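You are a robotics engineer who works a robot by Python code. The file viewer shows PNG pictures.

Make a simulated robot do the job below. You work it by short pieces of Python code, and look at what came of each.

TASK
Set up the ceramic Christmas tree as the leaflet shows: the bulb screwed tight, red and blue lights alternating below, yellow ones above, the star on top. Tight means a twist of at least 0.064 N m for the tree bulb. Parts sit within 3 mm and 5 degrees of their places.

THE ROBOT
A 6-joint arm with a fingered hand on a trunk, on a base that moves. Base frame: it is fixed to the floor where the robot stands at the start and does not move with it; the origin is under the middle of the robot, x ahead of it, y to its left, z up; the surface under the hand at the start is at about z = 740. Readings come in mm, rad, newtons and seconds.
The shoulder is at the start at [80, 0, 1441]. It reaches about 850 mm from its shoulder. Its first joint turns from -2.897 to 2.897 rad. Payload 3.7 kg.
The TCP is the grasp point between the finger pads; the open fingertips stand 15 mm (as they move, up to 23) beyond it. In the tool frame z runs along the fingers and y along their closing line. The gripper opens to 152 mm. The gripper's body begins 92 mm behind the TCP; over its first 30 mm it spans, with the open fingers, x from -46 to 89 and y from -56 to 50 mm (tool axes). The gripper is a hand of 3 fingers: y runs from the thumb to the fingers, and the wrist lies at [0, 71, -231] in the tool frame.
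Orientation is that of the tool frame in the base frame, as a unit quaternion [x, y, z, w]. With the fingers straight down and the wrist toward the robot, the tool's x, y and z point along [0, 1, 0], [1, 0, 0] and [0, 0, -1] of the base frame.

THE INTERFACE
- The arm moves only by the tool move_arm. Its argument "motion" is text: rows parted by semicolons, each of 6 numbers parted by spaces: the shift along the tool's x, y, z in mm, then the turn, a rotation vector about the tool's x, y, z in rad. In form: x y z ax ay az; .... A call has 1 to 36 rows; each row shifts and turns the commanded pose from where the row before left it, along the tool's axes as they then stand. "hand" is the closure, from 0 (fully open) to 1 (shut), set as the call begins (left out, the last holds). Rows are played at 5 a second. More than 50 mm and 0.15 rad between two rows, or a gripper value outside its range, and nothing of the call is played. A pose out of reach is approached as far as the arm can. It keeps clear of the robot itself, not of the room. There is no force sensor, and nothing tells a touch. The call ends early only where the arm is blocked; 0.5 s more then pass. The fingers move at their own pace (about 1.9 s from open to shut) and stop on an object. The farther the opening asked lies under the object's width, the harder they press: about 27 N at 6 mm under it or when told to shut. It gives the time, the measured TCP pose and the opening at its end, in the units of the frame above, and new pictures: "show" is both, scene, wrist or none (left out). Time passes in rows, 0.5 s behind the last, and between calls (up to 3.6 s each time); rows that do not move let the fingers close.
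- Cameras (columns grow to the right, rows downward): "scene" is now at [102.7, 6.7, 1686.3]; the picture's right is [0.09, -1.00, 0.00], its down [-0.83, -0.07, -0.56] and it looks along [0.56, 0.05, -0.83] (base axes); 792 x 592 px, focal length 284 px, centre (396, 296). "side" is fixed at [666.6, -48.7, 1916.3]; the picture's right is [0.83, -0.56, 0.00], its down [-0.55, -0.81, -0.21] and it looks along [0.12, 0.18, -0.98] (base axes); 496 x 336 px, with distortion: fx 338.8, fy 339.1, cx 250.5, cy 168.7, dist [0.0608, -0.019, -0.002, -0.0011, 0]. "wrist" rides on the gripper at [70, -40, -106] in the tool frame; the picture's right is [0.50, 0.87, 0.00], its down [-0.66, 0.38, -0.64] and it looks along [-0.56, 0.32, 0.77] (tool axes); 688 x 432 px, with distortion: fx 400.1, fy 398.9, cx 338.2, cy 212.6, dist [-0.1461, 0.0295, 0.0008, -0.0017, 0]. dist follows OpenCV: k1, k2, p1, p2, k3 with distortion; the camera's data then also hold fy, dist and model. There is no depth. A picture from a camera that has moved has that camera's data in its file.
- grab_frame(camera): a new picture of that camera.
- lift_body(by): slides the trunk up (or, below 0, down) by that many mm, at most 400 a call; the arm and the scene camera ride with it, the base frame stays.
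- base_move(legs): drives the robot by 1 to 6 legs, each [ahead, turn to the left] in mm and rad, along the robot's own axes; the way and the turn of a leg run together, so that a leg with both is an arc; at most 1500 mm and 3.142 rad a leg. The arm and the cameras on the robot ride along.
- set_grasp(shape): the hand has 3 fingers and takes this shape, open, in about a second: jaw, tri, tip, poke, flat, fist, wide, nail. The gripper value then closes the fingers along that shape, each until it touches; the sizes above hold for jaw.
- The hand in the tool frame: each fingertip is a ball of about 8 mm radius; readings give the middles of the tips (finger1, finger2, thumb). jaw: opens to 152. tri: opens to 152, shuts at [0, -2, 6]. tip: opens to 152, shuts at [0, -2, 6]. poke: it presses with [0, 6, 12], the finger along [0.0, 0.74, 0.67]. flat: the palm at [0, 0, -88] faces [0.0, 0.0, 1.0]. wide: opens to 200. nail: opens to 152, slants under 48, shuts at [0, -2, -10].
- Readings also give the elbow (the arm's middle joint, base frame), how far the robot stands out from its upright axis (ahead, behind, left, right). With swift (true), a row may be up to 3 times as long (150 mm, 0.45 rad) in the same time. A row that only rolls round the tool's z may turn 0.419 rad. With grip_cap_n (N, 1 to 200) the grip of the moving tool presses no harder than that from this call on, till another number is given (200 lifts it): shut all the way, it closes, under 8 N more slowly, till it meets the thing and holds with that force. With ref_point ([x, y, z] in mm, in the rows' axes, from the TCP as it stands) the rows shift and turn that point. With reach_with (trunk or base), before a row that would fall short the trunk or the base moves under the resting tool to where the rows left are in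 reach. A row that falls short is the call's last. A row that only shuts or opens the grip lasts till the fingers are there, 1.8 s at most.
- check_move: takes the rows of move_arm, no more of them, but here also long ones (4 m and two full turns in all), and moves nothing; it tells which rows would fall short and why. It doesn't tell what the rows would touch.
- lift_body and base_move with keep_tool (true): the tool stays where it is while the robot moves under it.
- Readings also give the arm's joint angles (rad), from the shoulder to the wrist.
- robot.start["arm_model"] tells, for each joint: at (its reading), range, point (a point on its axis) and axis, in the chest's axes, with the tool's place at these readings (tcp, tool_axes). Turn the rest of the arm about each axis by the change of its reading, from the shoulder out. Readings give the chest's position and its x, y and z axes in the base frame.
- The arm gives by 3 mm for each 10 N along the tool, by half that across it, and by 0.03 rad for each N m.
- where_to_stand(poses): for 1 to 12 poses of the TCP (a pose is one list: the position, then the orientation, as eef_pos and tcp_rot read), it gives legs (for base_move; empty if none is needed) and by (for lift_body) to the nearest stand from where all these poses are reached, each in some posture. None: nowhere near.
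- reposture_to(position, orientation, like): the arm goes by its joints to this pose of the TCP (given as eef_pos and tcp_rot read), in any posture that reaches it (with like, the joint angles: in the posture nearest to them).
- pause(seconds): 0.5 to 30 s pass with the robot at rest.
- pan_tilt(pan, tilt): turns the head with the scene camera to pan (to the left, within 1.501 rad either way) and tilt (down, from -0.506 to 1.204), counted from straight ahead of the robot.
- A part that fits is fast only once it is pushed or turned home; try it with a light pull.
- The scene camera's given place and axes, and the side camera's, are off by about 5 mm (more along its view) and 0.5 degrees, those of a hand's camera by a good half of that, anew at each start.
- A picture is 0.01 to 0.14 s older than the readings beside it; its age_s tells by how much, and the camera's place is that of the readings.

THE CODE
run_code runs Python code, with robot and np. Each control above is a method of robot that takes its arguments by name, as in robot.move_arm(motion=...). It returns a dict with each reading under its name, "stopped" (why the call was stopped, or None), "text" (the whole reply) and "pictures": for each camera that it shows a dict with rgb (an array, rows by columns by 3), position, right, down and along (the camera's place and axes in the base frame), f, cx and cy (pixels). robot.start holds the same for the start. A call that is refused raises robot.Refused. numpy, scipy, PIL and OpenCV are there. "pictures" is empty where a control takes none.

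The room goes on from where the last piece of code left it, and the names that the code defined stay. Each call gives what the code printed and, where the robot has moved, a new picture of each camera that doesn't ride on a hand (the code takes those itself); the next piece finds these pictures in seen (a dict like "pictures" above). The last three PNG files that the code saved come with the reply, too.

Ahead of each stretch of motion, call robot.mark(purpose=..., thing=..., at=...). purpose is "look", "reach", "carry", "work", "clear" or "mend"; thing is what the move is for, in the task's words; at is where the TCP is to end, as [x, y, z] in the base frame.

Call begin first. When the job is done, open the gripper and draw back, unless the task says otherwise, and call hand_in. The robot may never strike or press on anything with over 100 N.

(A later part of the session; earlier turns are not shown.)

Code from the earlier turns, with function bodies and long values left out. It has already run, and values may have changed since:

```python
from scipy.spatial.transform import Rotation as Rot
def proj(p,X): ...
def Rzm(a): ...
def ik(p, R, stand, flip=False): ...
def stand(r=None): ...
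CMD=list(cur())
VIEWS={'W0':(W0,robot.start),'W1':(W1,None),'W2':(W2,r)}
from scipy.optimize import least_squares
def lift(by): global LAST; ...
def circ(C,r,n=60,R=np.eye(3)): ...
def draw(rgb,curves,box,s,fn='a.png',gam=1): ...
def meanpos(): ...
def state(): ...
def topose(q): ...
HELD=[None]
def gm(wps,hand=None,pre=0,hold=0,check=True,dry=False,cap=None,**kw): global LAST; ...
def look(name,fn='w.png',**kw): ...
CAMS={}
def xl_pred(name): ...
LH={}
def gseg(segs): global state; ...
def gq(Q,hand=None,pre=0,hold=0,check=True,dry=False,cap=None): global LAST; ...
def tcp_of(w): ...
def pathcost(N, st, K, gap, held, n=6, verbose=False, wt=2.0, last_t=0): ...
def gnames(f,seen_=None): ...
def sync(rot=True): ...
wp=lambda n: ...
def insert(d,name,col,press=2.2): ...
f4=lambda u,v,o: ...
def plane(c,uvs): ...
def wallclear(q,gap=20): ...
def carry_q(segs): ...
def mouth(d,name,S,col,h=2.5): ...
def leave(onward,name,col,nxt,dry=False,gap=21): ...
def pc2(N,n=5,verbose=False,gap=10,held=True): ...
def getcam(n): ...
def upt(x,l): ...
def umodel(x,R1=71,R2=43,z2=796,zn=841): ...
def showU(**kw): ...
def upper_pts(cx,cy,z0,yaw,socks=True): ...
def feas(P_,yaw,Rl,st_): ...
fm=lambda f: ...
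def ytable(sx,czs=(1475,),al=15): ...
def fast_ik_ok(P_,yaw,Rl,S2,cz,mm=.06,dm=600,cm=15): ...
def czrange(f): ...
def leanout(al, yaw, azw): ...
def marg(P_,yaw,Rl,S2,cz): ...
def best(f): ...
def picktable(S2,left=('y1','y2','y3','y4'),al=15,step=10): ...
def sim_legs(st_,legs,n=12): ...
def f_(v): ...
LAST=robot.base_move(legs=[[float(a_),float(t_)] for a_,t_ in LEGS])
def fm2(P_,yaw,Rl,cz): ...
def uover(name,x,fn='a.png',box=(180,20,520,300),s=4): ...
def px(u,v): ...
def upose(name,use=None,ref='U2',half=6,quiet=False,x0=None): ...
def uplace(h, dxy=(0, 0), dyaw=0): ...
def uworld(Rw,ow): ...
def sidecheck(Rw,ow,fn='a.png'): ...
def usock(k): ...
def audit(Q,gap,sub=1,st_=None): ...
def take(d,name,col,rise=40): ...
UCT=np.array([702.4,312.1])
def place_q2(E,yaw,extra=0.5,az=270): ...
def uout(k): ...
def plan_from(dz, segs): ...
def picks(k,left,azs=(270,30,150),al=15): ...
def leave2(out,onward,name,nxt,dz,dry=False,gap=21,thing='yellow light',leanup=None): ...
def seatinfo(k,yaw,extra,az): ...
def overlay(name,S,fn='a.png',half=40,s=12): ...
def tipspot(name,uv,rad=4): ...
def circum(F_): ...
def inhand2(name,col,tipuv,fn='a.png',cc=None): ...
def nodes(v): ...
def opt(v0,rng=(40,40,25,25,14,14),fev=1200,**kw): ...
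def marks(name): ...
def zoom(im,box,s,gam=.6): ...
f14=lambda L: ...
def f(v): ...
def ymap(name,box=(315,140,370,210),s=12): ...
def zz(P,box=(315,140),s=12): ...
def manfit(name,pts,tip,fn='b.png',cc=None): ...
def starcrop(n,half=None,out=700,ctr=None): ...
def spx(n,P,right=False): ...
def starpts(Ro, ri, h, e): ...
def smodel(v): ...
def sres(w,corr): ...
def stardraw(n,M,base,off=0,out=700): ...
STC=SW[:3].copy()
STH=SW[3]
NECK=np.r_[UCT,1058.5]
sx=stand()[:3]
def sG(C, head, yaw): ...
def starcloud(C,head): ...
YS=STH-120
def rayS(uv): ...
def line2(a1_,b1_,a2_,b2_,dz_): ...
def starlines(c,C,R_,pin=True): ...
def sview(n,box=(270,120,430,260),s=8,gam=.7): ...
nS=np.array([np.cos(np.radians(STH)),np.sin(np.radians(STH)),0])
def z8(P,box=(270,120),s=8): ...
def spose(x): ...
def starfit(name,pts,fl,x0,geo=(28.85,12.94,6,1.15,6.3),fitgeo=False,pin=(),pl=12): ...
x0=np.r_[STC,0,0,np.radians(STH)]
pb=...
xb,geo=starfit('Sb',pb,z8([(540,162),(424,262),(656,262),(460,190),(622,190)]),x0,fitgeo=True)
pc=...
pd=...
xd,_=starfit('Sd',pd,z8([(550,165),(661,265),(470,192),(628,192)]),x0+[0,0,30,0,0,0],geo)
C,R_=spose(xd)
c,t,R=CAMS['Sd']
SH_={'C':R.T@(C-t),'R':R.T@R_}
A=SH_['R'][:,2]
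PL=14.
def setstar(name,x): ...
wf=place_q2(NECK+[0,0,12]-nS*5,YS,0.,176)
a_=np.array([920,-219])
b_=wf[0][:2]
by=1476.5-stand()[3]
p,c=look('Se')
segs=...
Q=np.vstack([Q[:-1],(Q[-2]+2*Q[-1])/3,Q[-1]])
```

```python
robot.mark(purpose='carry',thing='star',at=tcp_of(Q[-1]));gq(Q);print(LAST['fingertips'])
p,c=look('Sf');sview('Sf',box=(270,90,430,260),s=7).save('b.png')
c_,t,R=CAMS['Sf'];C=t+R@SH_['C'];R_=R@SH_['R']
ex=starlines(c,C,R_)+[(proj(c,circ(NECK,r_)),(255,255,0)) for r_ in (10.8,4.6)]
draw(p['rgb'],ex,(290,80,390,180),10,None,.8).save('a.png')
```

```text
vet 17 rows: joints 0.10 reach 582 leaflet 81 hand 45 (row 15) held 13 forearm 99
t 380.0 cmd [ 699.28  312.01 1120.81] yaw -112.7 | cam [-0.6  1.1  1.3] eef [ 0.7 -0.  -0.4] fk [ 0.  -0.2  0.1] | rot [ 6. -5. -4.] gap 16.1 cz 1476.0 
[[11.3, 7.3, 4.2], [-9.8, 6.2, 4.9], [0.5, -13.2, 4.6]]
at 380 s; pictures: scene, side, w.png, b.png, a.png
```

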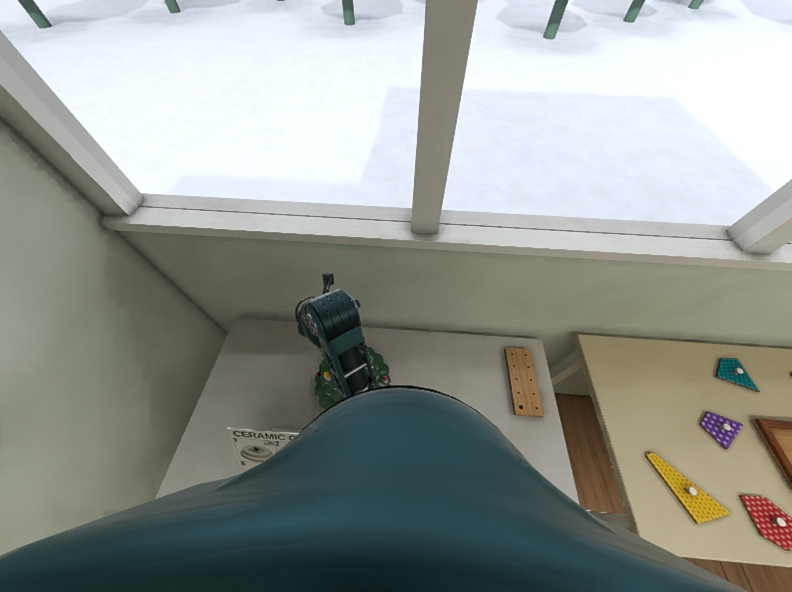

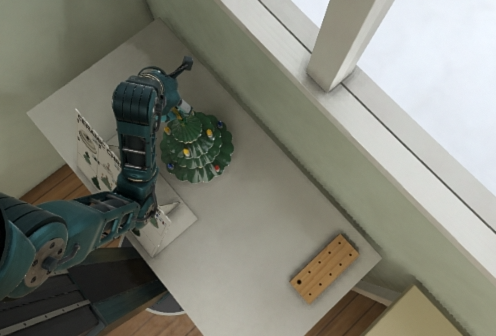

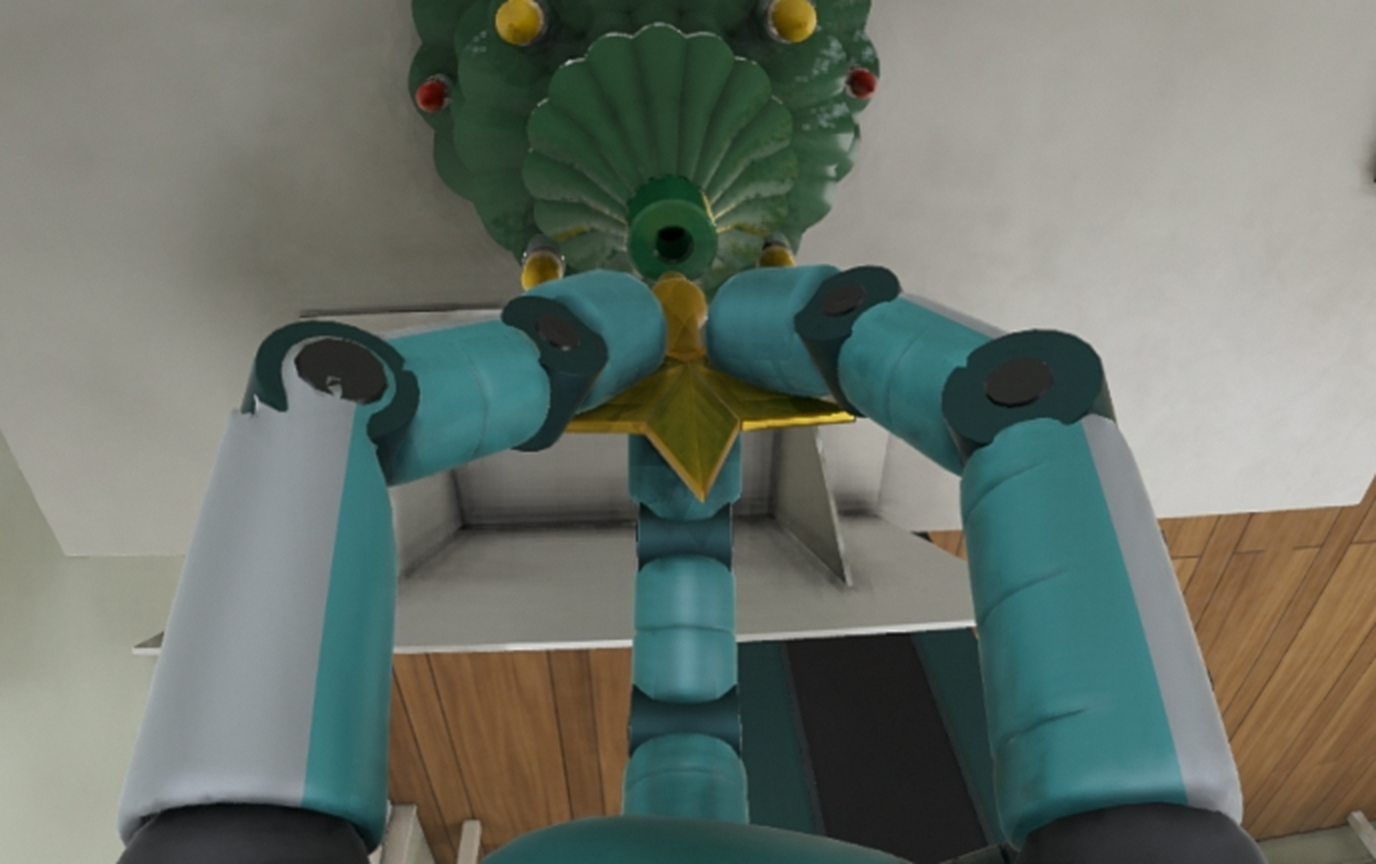

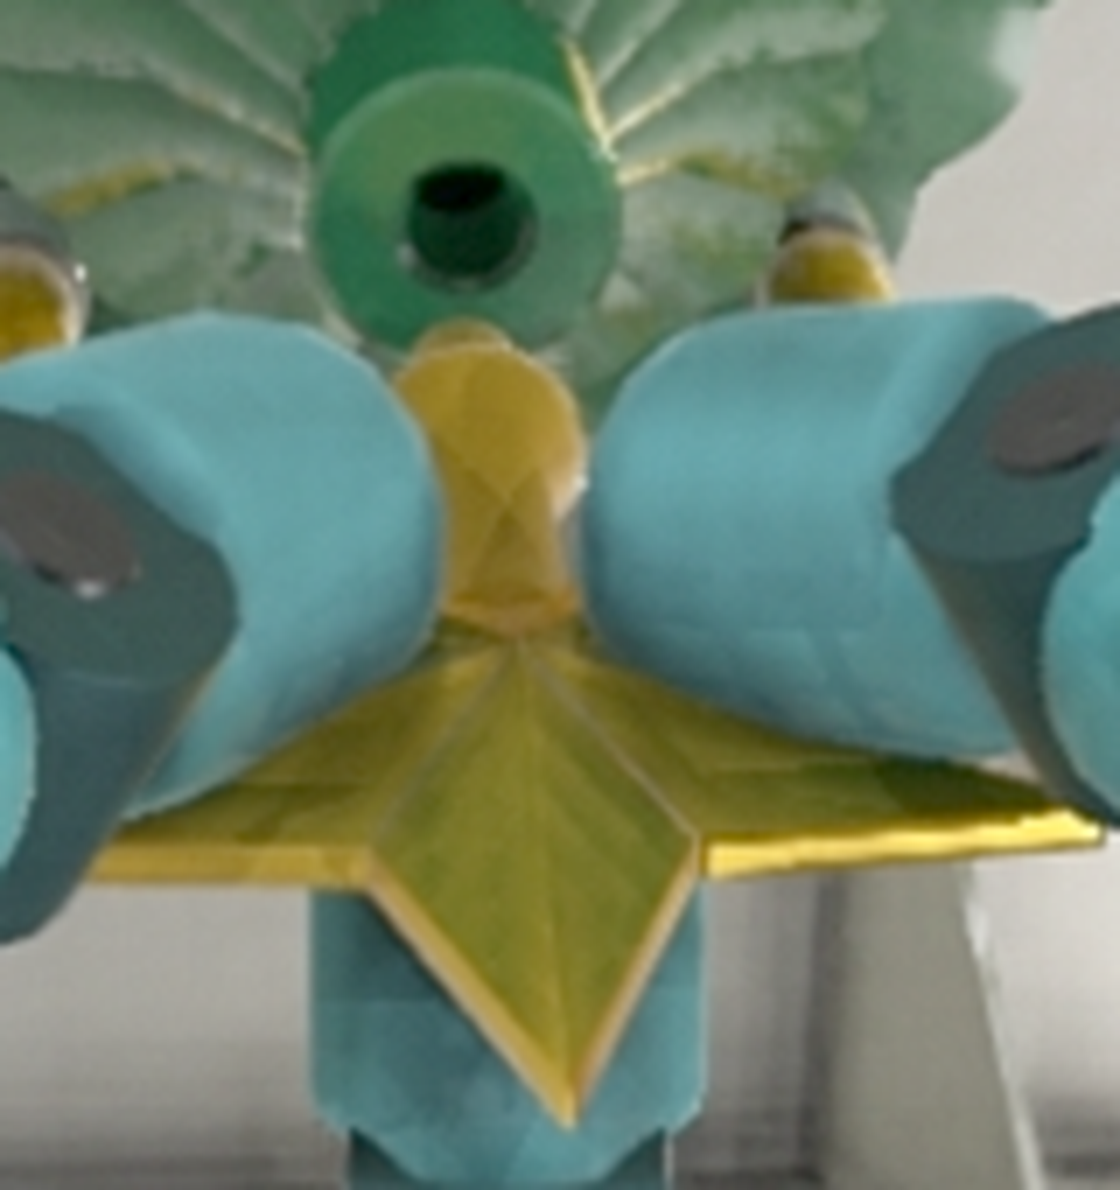

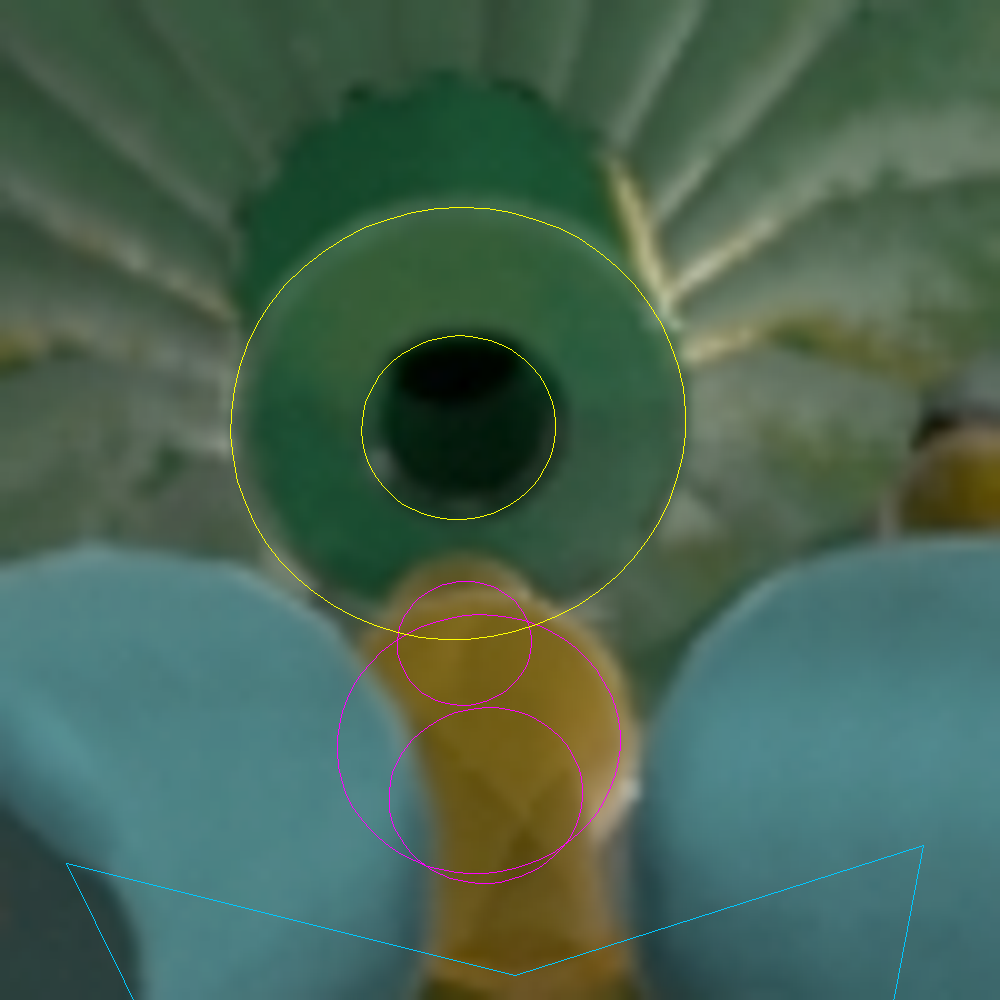

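```python
z7=lambda P:z8(P,(270,90),7);z10=lambda P:z8(P,(290,80),10)
pf={k:z7(v) for k,v in dict(f1=(365,845),f9=(700,835),n1=(365,885),n9=(703,876),f0=(568,1095),n0=(568,1132),af=(516,638),f8=(1100,808),n8=(1103,843)).items()}
def x_of(name):
    c_,t,R=CAMS[name];C=t+R@SH_['C'];R_=R@SH_['R'];a=R_[:,2];ax=np.cross([0,0,1.],a);rv=ax/np.linalg.norm(ax)*np.arccos(a[2]);Z=Rot.from_rotvec(rv).as_matrix().T@R_
    return np.r_[C,rv[:2],np.arctan2(Z[1,0],Z[0,0])]
for pl in (12,14,15,16):
    xf,_=starfit('Sf',pf,z10([(490,592),(637,745),(372,635),(595,635)]),x_of('Sf'),geo,pin=z10([(463,553),(410,585),(520,582)]),pl=pl)
xf,_=starfit('Sf',pf,z10([(490,592),(637,745),(372,635),(595,635)]),x_of('Sf'),geo,pin=z10([(463,553),(410,585),(520,582)]),pl=14)
setstar('Sf',xf)
def neckfit(name,outer,hole,z=1058.5):
    c=CAMS[name][0]
    def f(v):
        o=[]
        for r_,P_ in ((v[2],outer),(v[3],hole)):
            U=proj(c,circ([v[0],v[1],z],r_,200));m=U.mean(0);a=np.arctan2(*(U-m).T[::-1])
            o+=[np.interp(np.arctan2(*(u-m)[::-1]),a,np.linalg.norm(U-m,axis=1),period=2*np.pi)-np.linalg.norm(u-m) for u in P_]
        return np.r_[o,(v[2]-10.8)*.5,(v[3]-4.6)*.5]
    s_=least_squares(f,[*UCT,10.8,4.6]);print('neck',s_.x,s_.fun.round(1));return np.r_[s_.x[:2],z]
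NK=neckfit('Sf',z10([(465,193),(320,250),(240,410),(290,555),(610,250),(688,410),(640,545)]),z10([(468,325),(368,425),(570,415),(470,512),(540,485),(395,485)]))
c_,t,R=CAMS['Sf'];E=t+R@HELD[0][0];print('pin end',E,'to hole',NK-E)
```

```text
Sf C [ 697.88  311.82 1120.66] tilt [ 0.31 -1.03] head 7.1 geo [28.84 13.11  6.04  1.04  6.42] res [ 0.5  1.8  0.   1.6  0.9  0.9 -1.7  0.3 -0.3 -2.1 -0.7 -1.1  0.9  0.2  2.7 -0.3 -0.2  0.3  2.2 -2.5  1.5  1.  -2.  -0.6 -0.2]
Sf C [ 697.98  311.84 1120.92] tilt [ 0.16 -0.47] head 7.0 geo [28.84 13.11  6.04  1.04  6.42] res [ 0.3  1.4  0.2  1.3  0.7  0.6 -1.6  0.1 -0.5 -3.5 -0.9 -2.3  1.   0.2  3.3 -0.3  0.3  0.4 -0.2 -1.6 -0.6 -0.4  0.5  0.9  1. ]
Sf C [ 698.01  311.85 1120.98] tilt [ 0.13 -0.35] head 7.0 geo [28.84 13.11  6.04  1.04  6.42] res [ 0.3  1.3  0.2  1.2  0.6  0.5 -1.6  0.1 -0.6 -3.8 -0.9 -2.6  1.   0.2  3.4 -0.3  0.4  0.4 -0.7 -1.4 -1.  -0.7  2.6  2.1  1.7]
Sf C [ 698.    311.84 1120.95] tilt [ 0.14 -0.39] head 7.0 geo [28.84 13.11  6.04  1.04  6.42] res [ 0.3  1.3  0.2  1.3  0.7  0.5 -1.6  0.1 -0.6 -3.7 -0.9 -2.5  1.   0.2  3.3 -0.3  0.4  0.4 -0.5 -1.5 -0.9 -0.6  5.6  3.5  2.4]
Sf C [ 697.98  311.84 1120.92] tilt [ 0.16 -0.47] head 7.0 geo [28.84 13.11  6.04  1.04  6.42] res [ 0.3  1.4  0.2  1.3  0.7  0.6 -1.6  0.1 -0.5 -3.5 -0.9 -2.3  1.   0.2  3.3 -0.3  0.3  0.4 -0.2 -1.6 -0.6 -0.4  0.5  0.9  1. ]
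star in hand [-1.08  0.96  0.06] lean 7.8 az 175 pin end [-7.83  1.56 49.6 ]
neck [702.94 311.81  10.72   4.76] [-0.5 -0.1  0.1 -0.2  0.3  0.4  0.1  0.3  0.2 -0.4  0.1 -0.3  0.1 -0.   0.1]
pin end [ 698.39  311.99 1070.92] to hole [  4.55  -0.17 -12.42]
at 380 s; pictures: none, as the robot has not moved
```

```python
d=NK-E;sync(False);q=state();w_=(q[:3]+d+[0,0,3],q[3],q[4:])
robot.mark(purpose='carry',thing='star',at=tcp_of(w_));gm([w_],step=4,check=False,ease=0)
def starshow(name,NK,fn='a.png'):
    p=VIEWS[name][0];c_,t,R=CAMS[name];C=t+R@SH_['C'];R_=R@SH_['R']
    ex=[(proj(c_,circ([0,0,h_],r_)@R_.T+C),(255,0,255)) for r_,h_ in ((6.4,-36),(3,-49.1))]+[(proj(c_,circ(NK,r_)),(255,255,0)) for r_ in (10.75,4.7)]
    draw(p['rgb'],ex,(290,80,390,180),10,None,.8).save(fn);E=t+R@HELD[0][0];print('pin end',E,'to hole',NK-E)
p,c=look('Sg');starshow('Sg',NK);sview('Sg',box=(270,90,430,260),s=7).save('b.png')
```

```text
vet 3 rows: joints 0.13 reach 297 leaflet 83 hand 36 (row 2) held 10 forearm 99
t 381.1 cmd [ 703.88  312.13 1111.73] yaw -112.7 | cam [-0.  -0.2  2.2] eef [0.  0.4 0.8] fk [ 0.1 -1.  -0.6] | rot [ 6. -4. -4.] gap 15.2 cz 1476.0 
pin end [ 702.95  311.51 1062.3 ] to hole [-0.01  0.3  -3.8 ]
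at 381 s; pictures: scene, side, w.png, a.png, b.png
```

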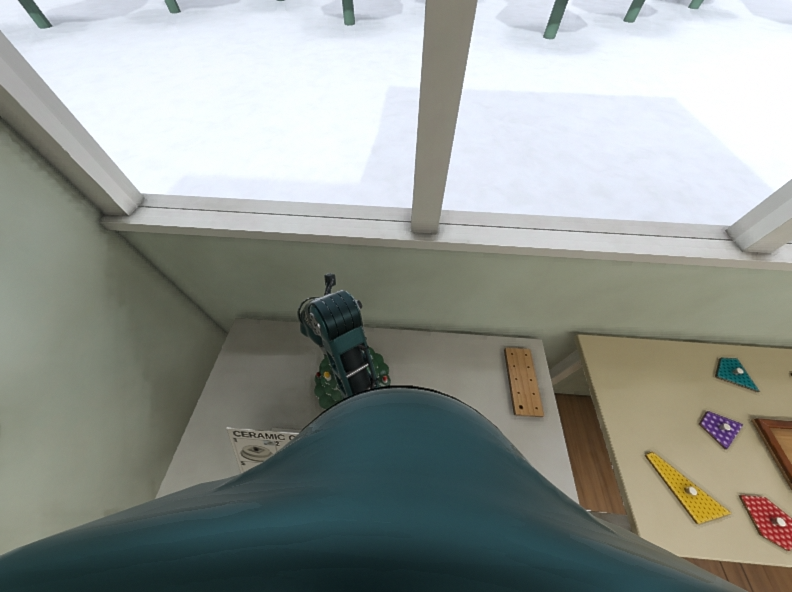

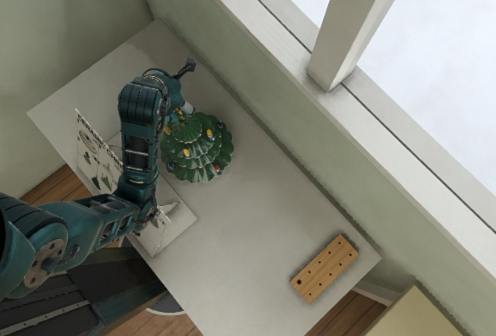

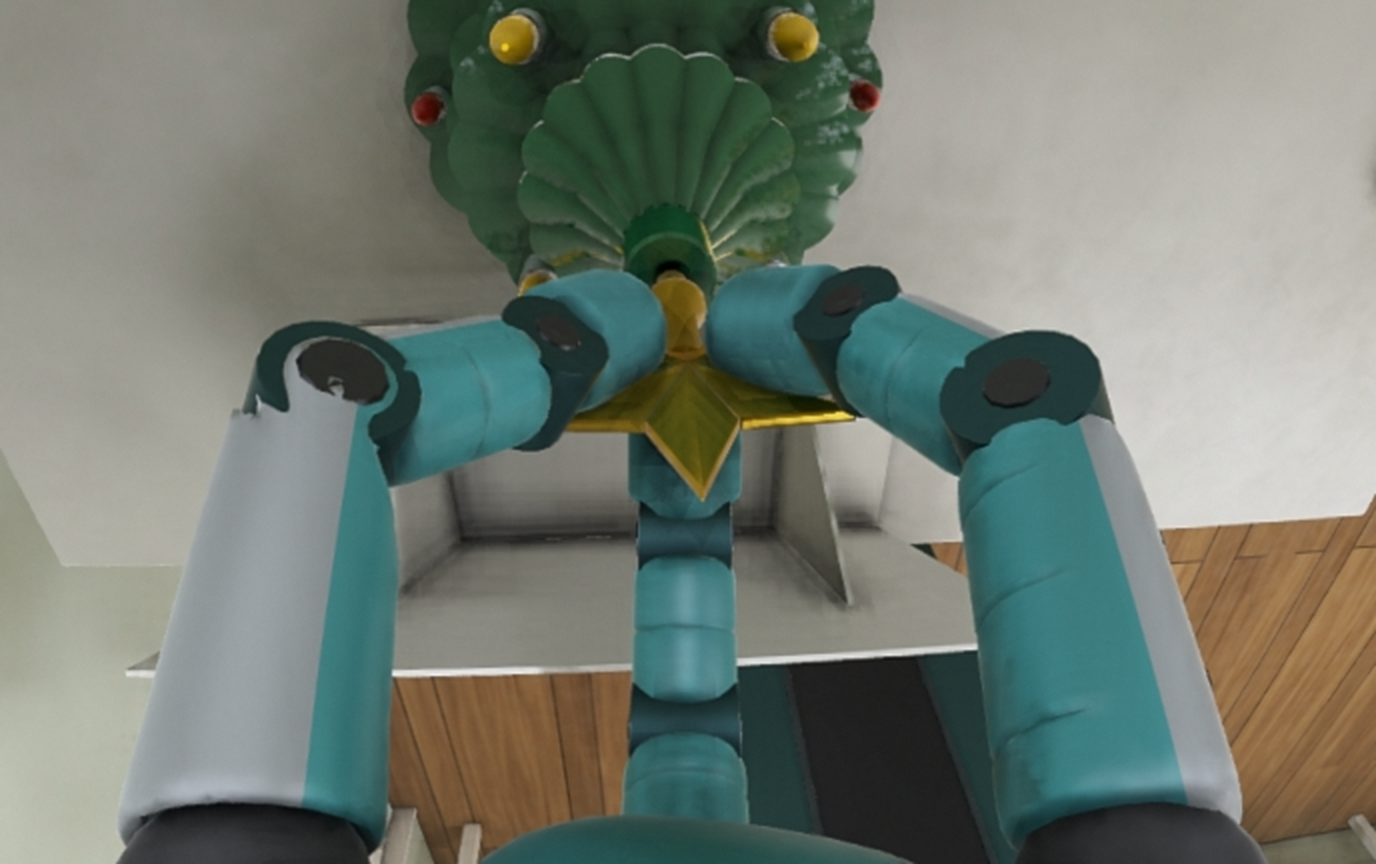

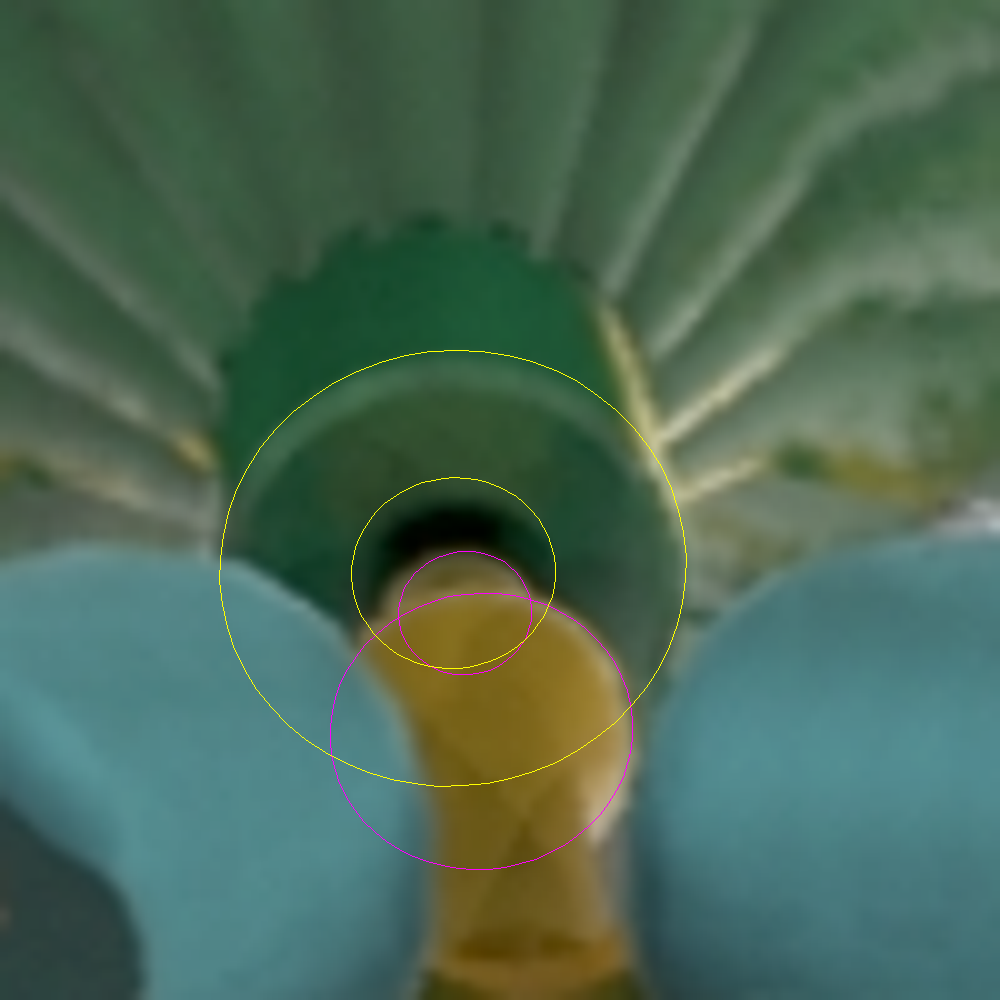

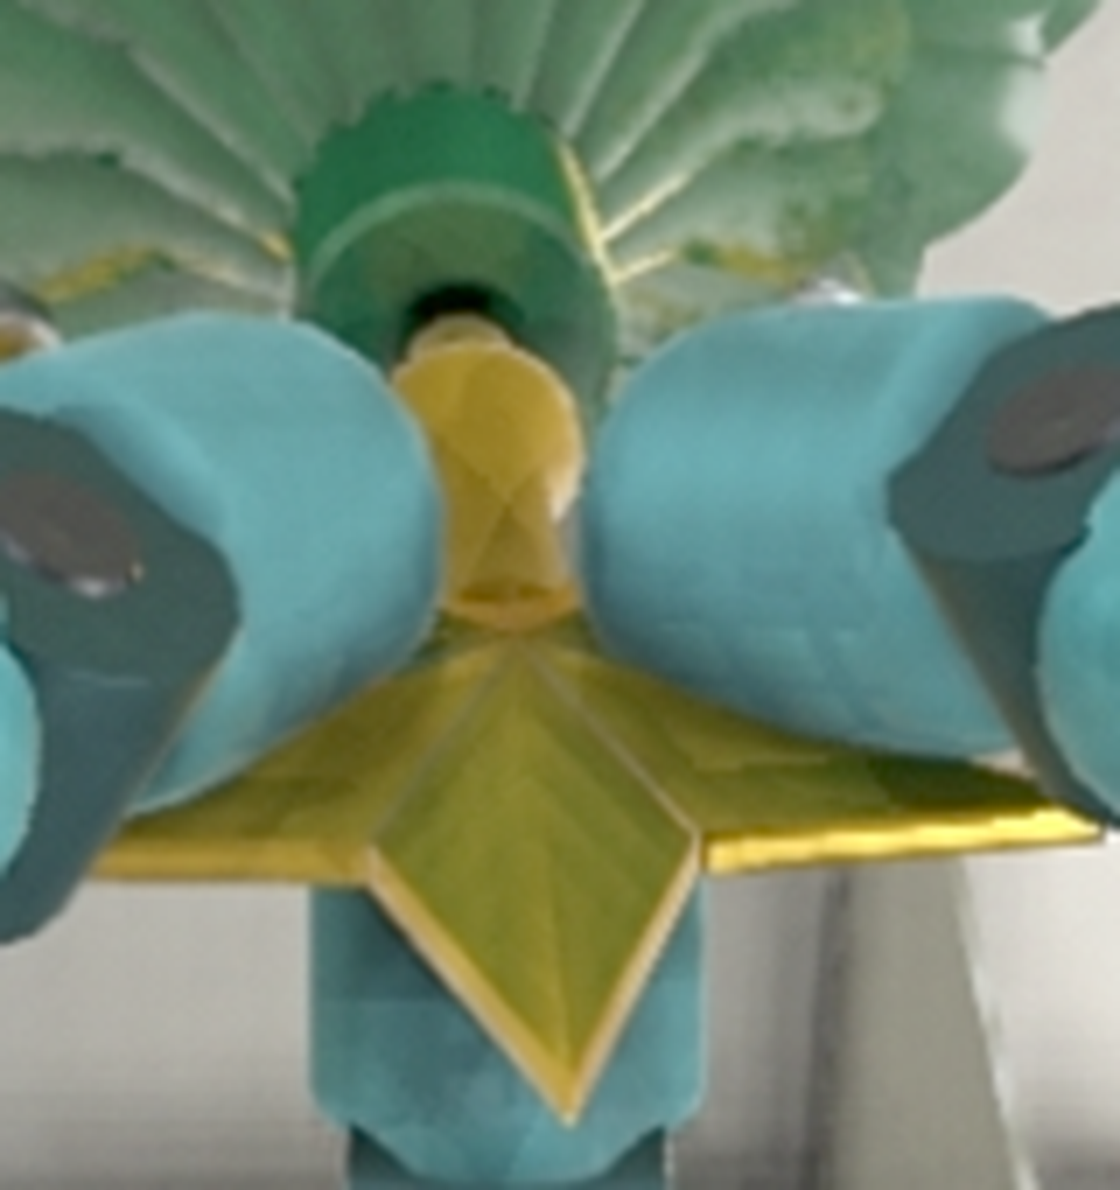

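```python
z00=meanpos().copy();sync(False);q=state()
Q=gseg([([(q[:3]+[-.3,.25,-1.8],q[3],q[4:])],dict(step=5)),([(q[:3]+[-.3,.25,-10],q[3],q[4:])],dict(step=3,ease=0))])
robot.mark(purpose='work',thing='star',at=tcp_of(Q[-1]));gq(Q,check=False);print('moved',meanpos()-z00,LAST['fingertips'])
p,c=look('Sh');starshow('Sh',NK);sview('Sh',box=(270,90,430,260),s=7).save('b.png')
```

```text
vet 4 rows: joints 0.16 reach 301 leaflet 82 hand 26 (row 3) held 10 forearm 99
t 382.4 cmd [ 703.62  312.1  1102.53] yaw -112.7 | cam [ 1.9 -0.1 -0.5] eef [ 1.3  0.1 -1.8] fk [ 0.6  0.1 -1.7] | rot [ 5. -4. -4.] gap 15.6 cz 1476.0 
moved [  0.96   0.29 -11.34] [[10.7, 6.8, 4.8], [-9.8, 6.2, 4.9], [0.5, -13.2, 4.6]]
pin end [ 703.94  311.79 1050.96] to hole [-1.    0.02  7.54]
at 382 s; pictures: scene, side, w.png, a.png, b.png
```

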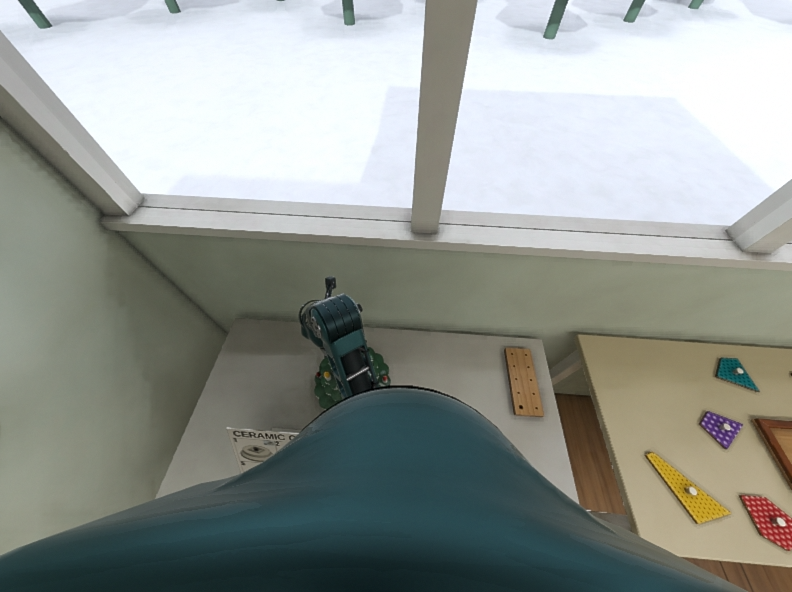

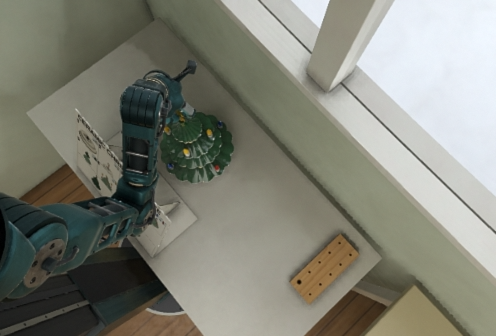

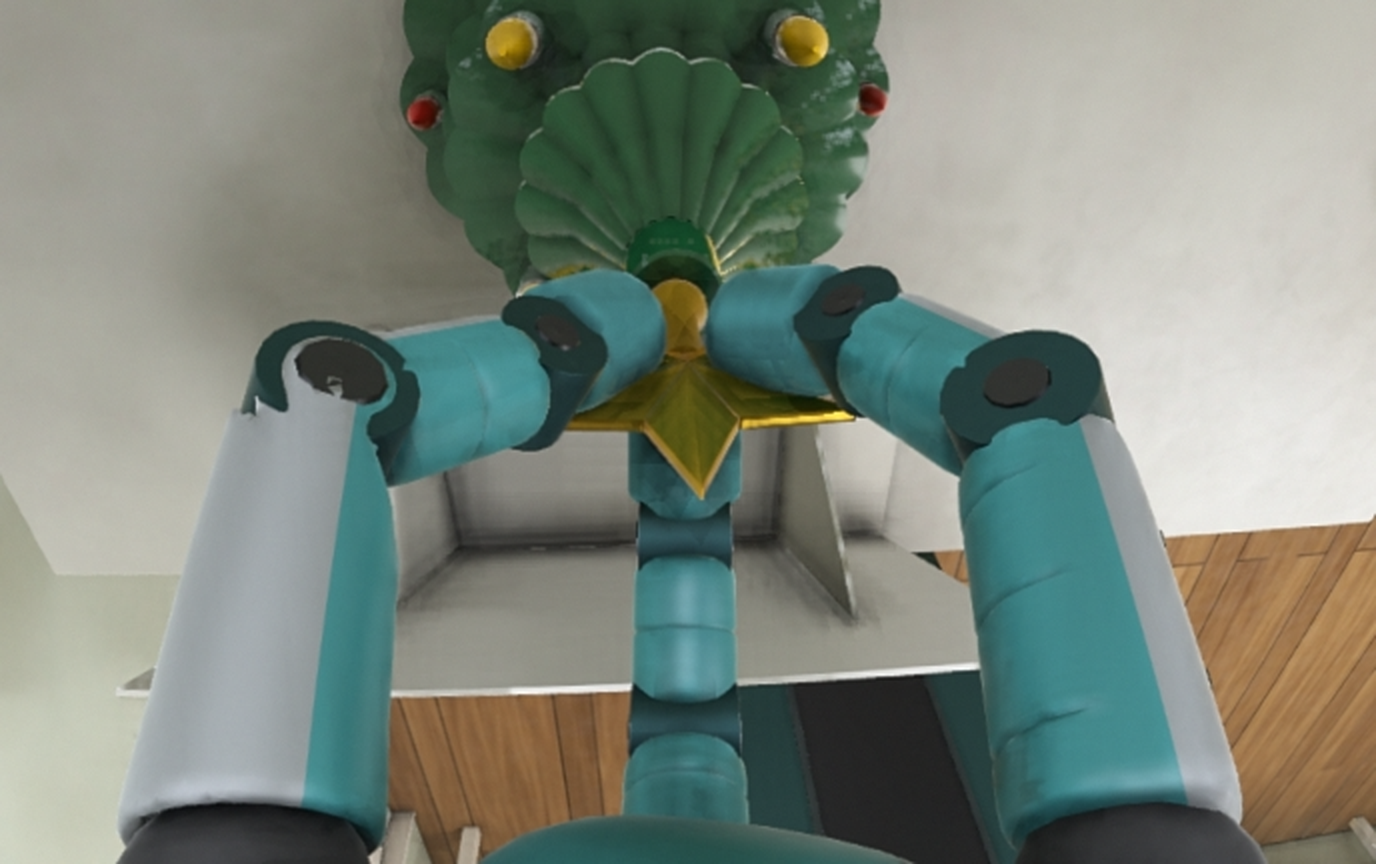

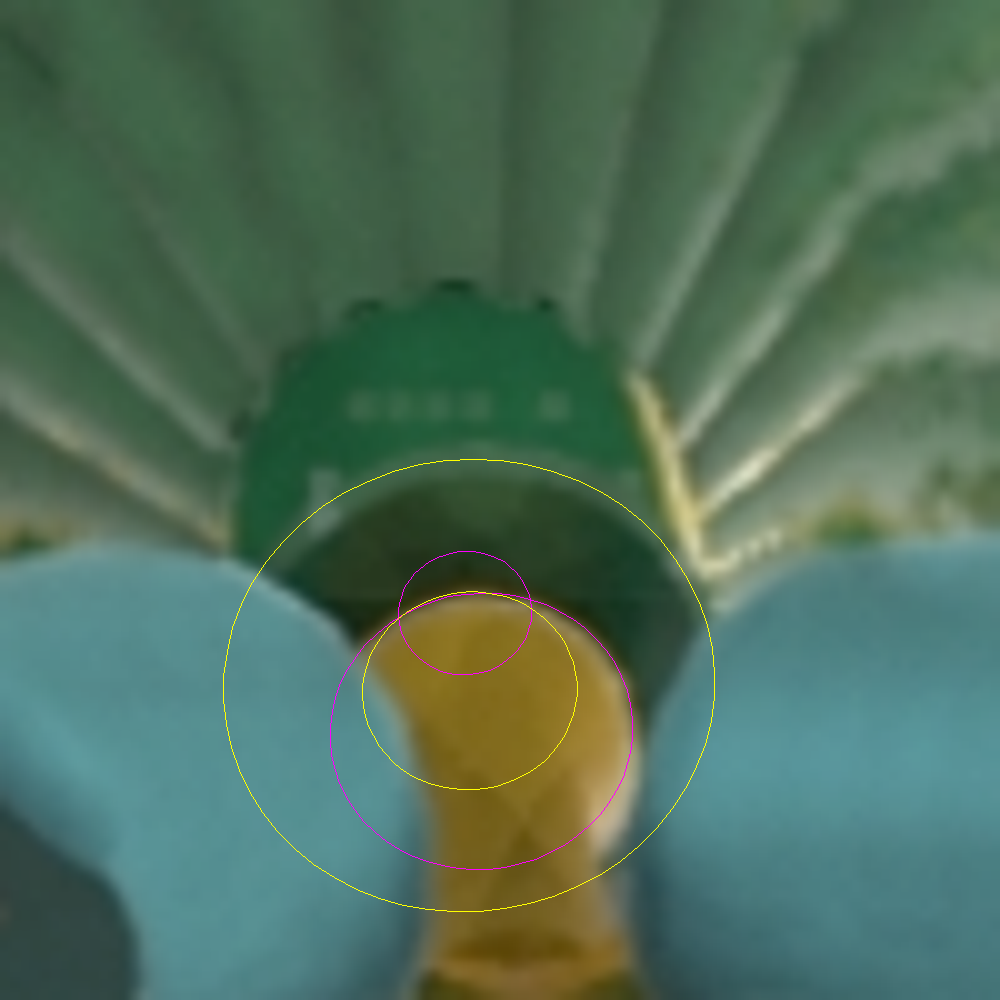

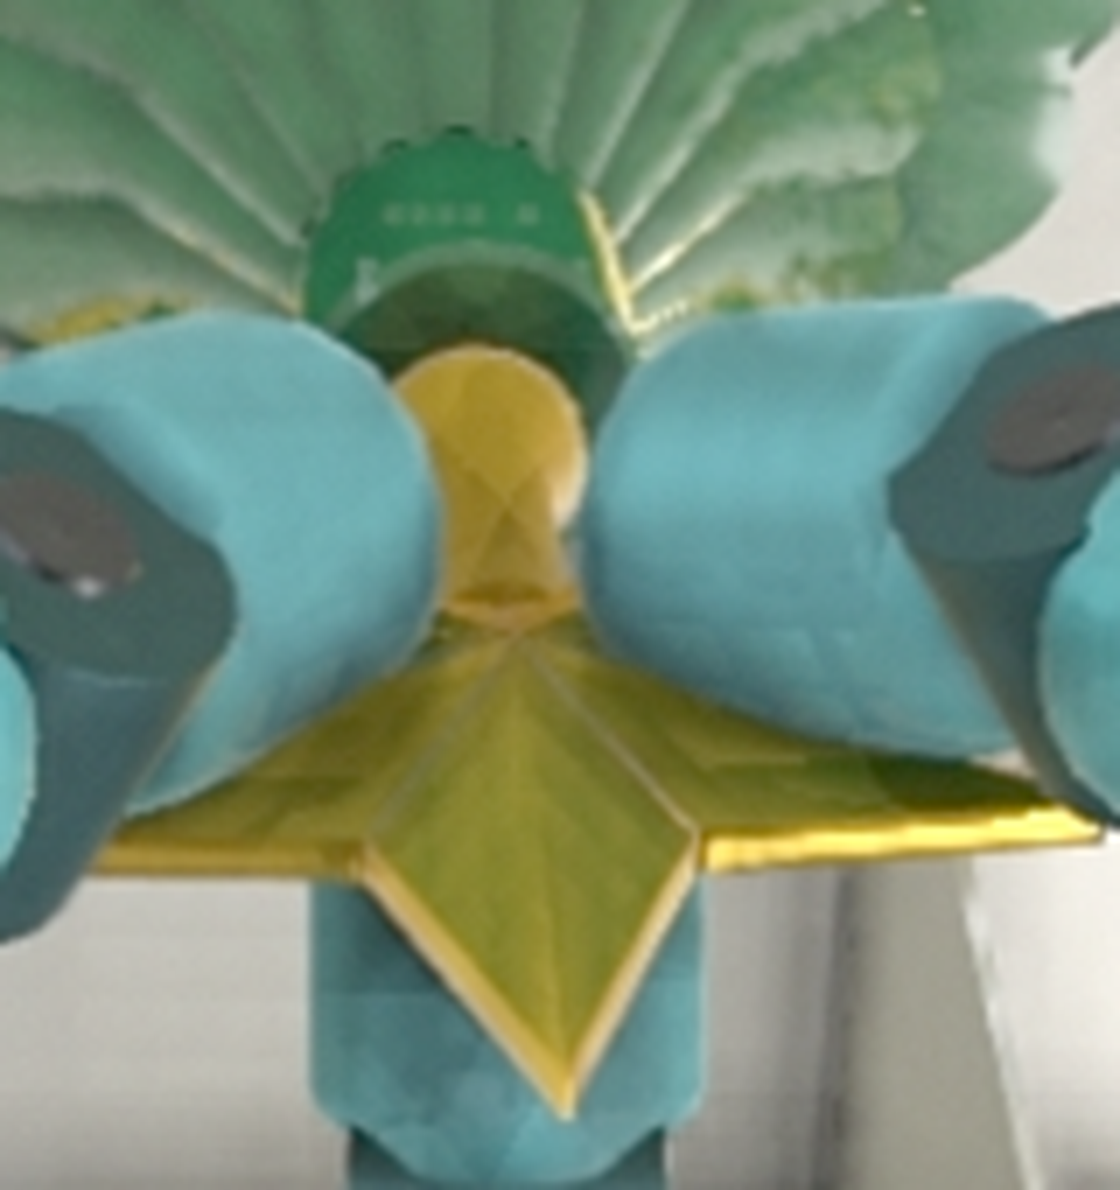

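```python
z00=meanpos().copy();sync(False);q=state();w_=(q[:3]+[0,-.1,-9],q[3],q[4:])
robot.mark(purpose='work',thing='star',at=tcp_of(w_));gm([w_],step=3.1,check=False,ease=0);print('moved',meanpos()-z00,LAST['fingertips'])
p,c=look('Si');starshow('Si',NK);sview('Si',box=(270,90,430,260),s=7).save('b.png')
```

```text
vet 3 rows: joints 0.21 reach 307 leaflet 82 hand 16 (row 2) held 10 forearm 99
t 383.5 cmd [ 704.88  312.04 1092.19] yaw -112.7 | cam [-0.4 -0.1  3.1] eef [-0.1  0.4  2.5] fk [-1.5  0.7  1.9] | rot [ 6. -5. -3.] gap 16.1 cz 1476.4 
moved [-0.66  0.22 -6.5 ] [[12.1, 7.2, 3.8], [-9.3, 4.5, 5.6], [0.5, -13.2, 4.6]]
pin end [ 703.32  312.05 1044.46] to hole [-0.38 -0.24 14.04]
at 383 s; pictures: scene, side, w.png, a.png, b.png
```

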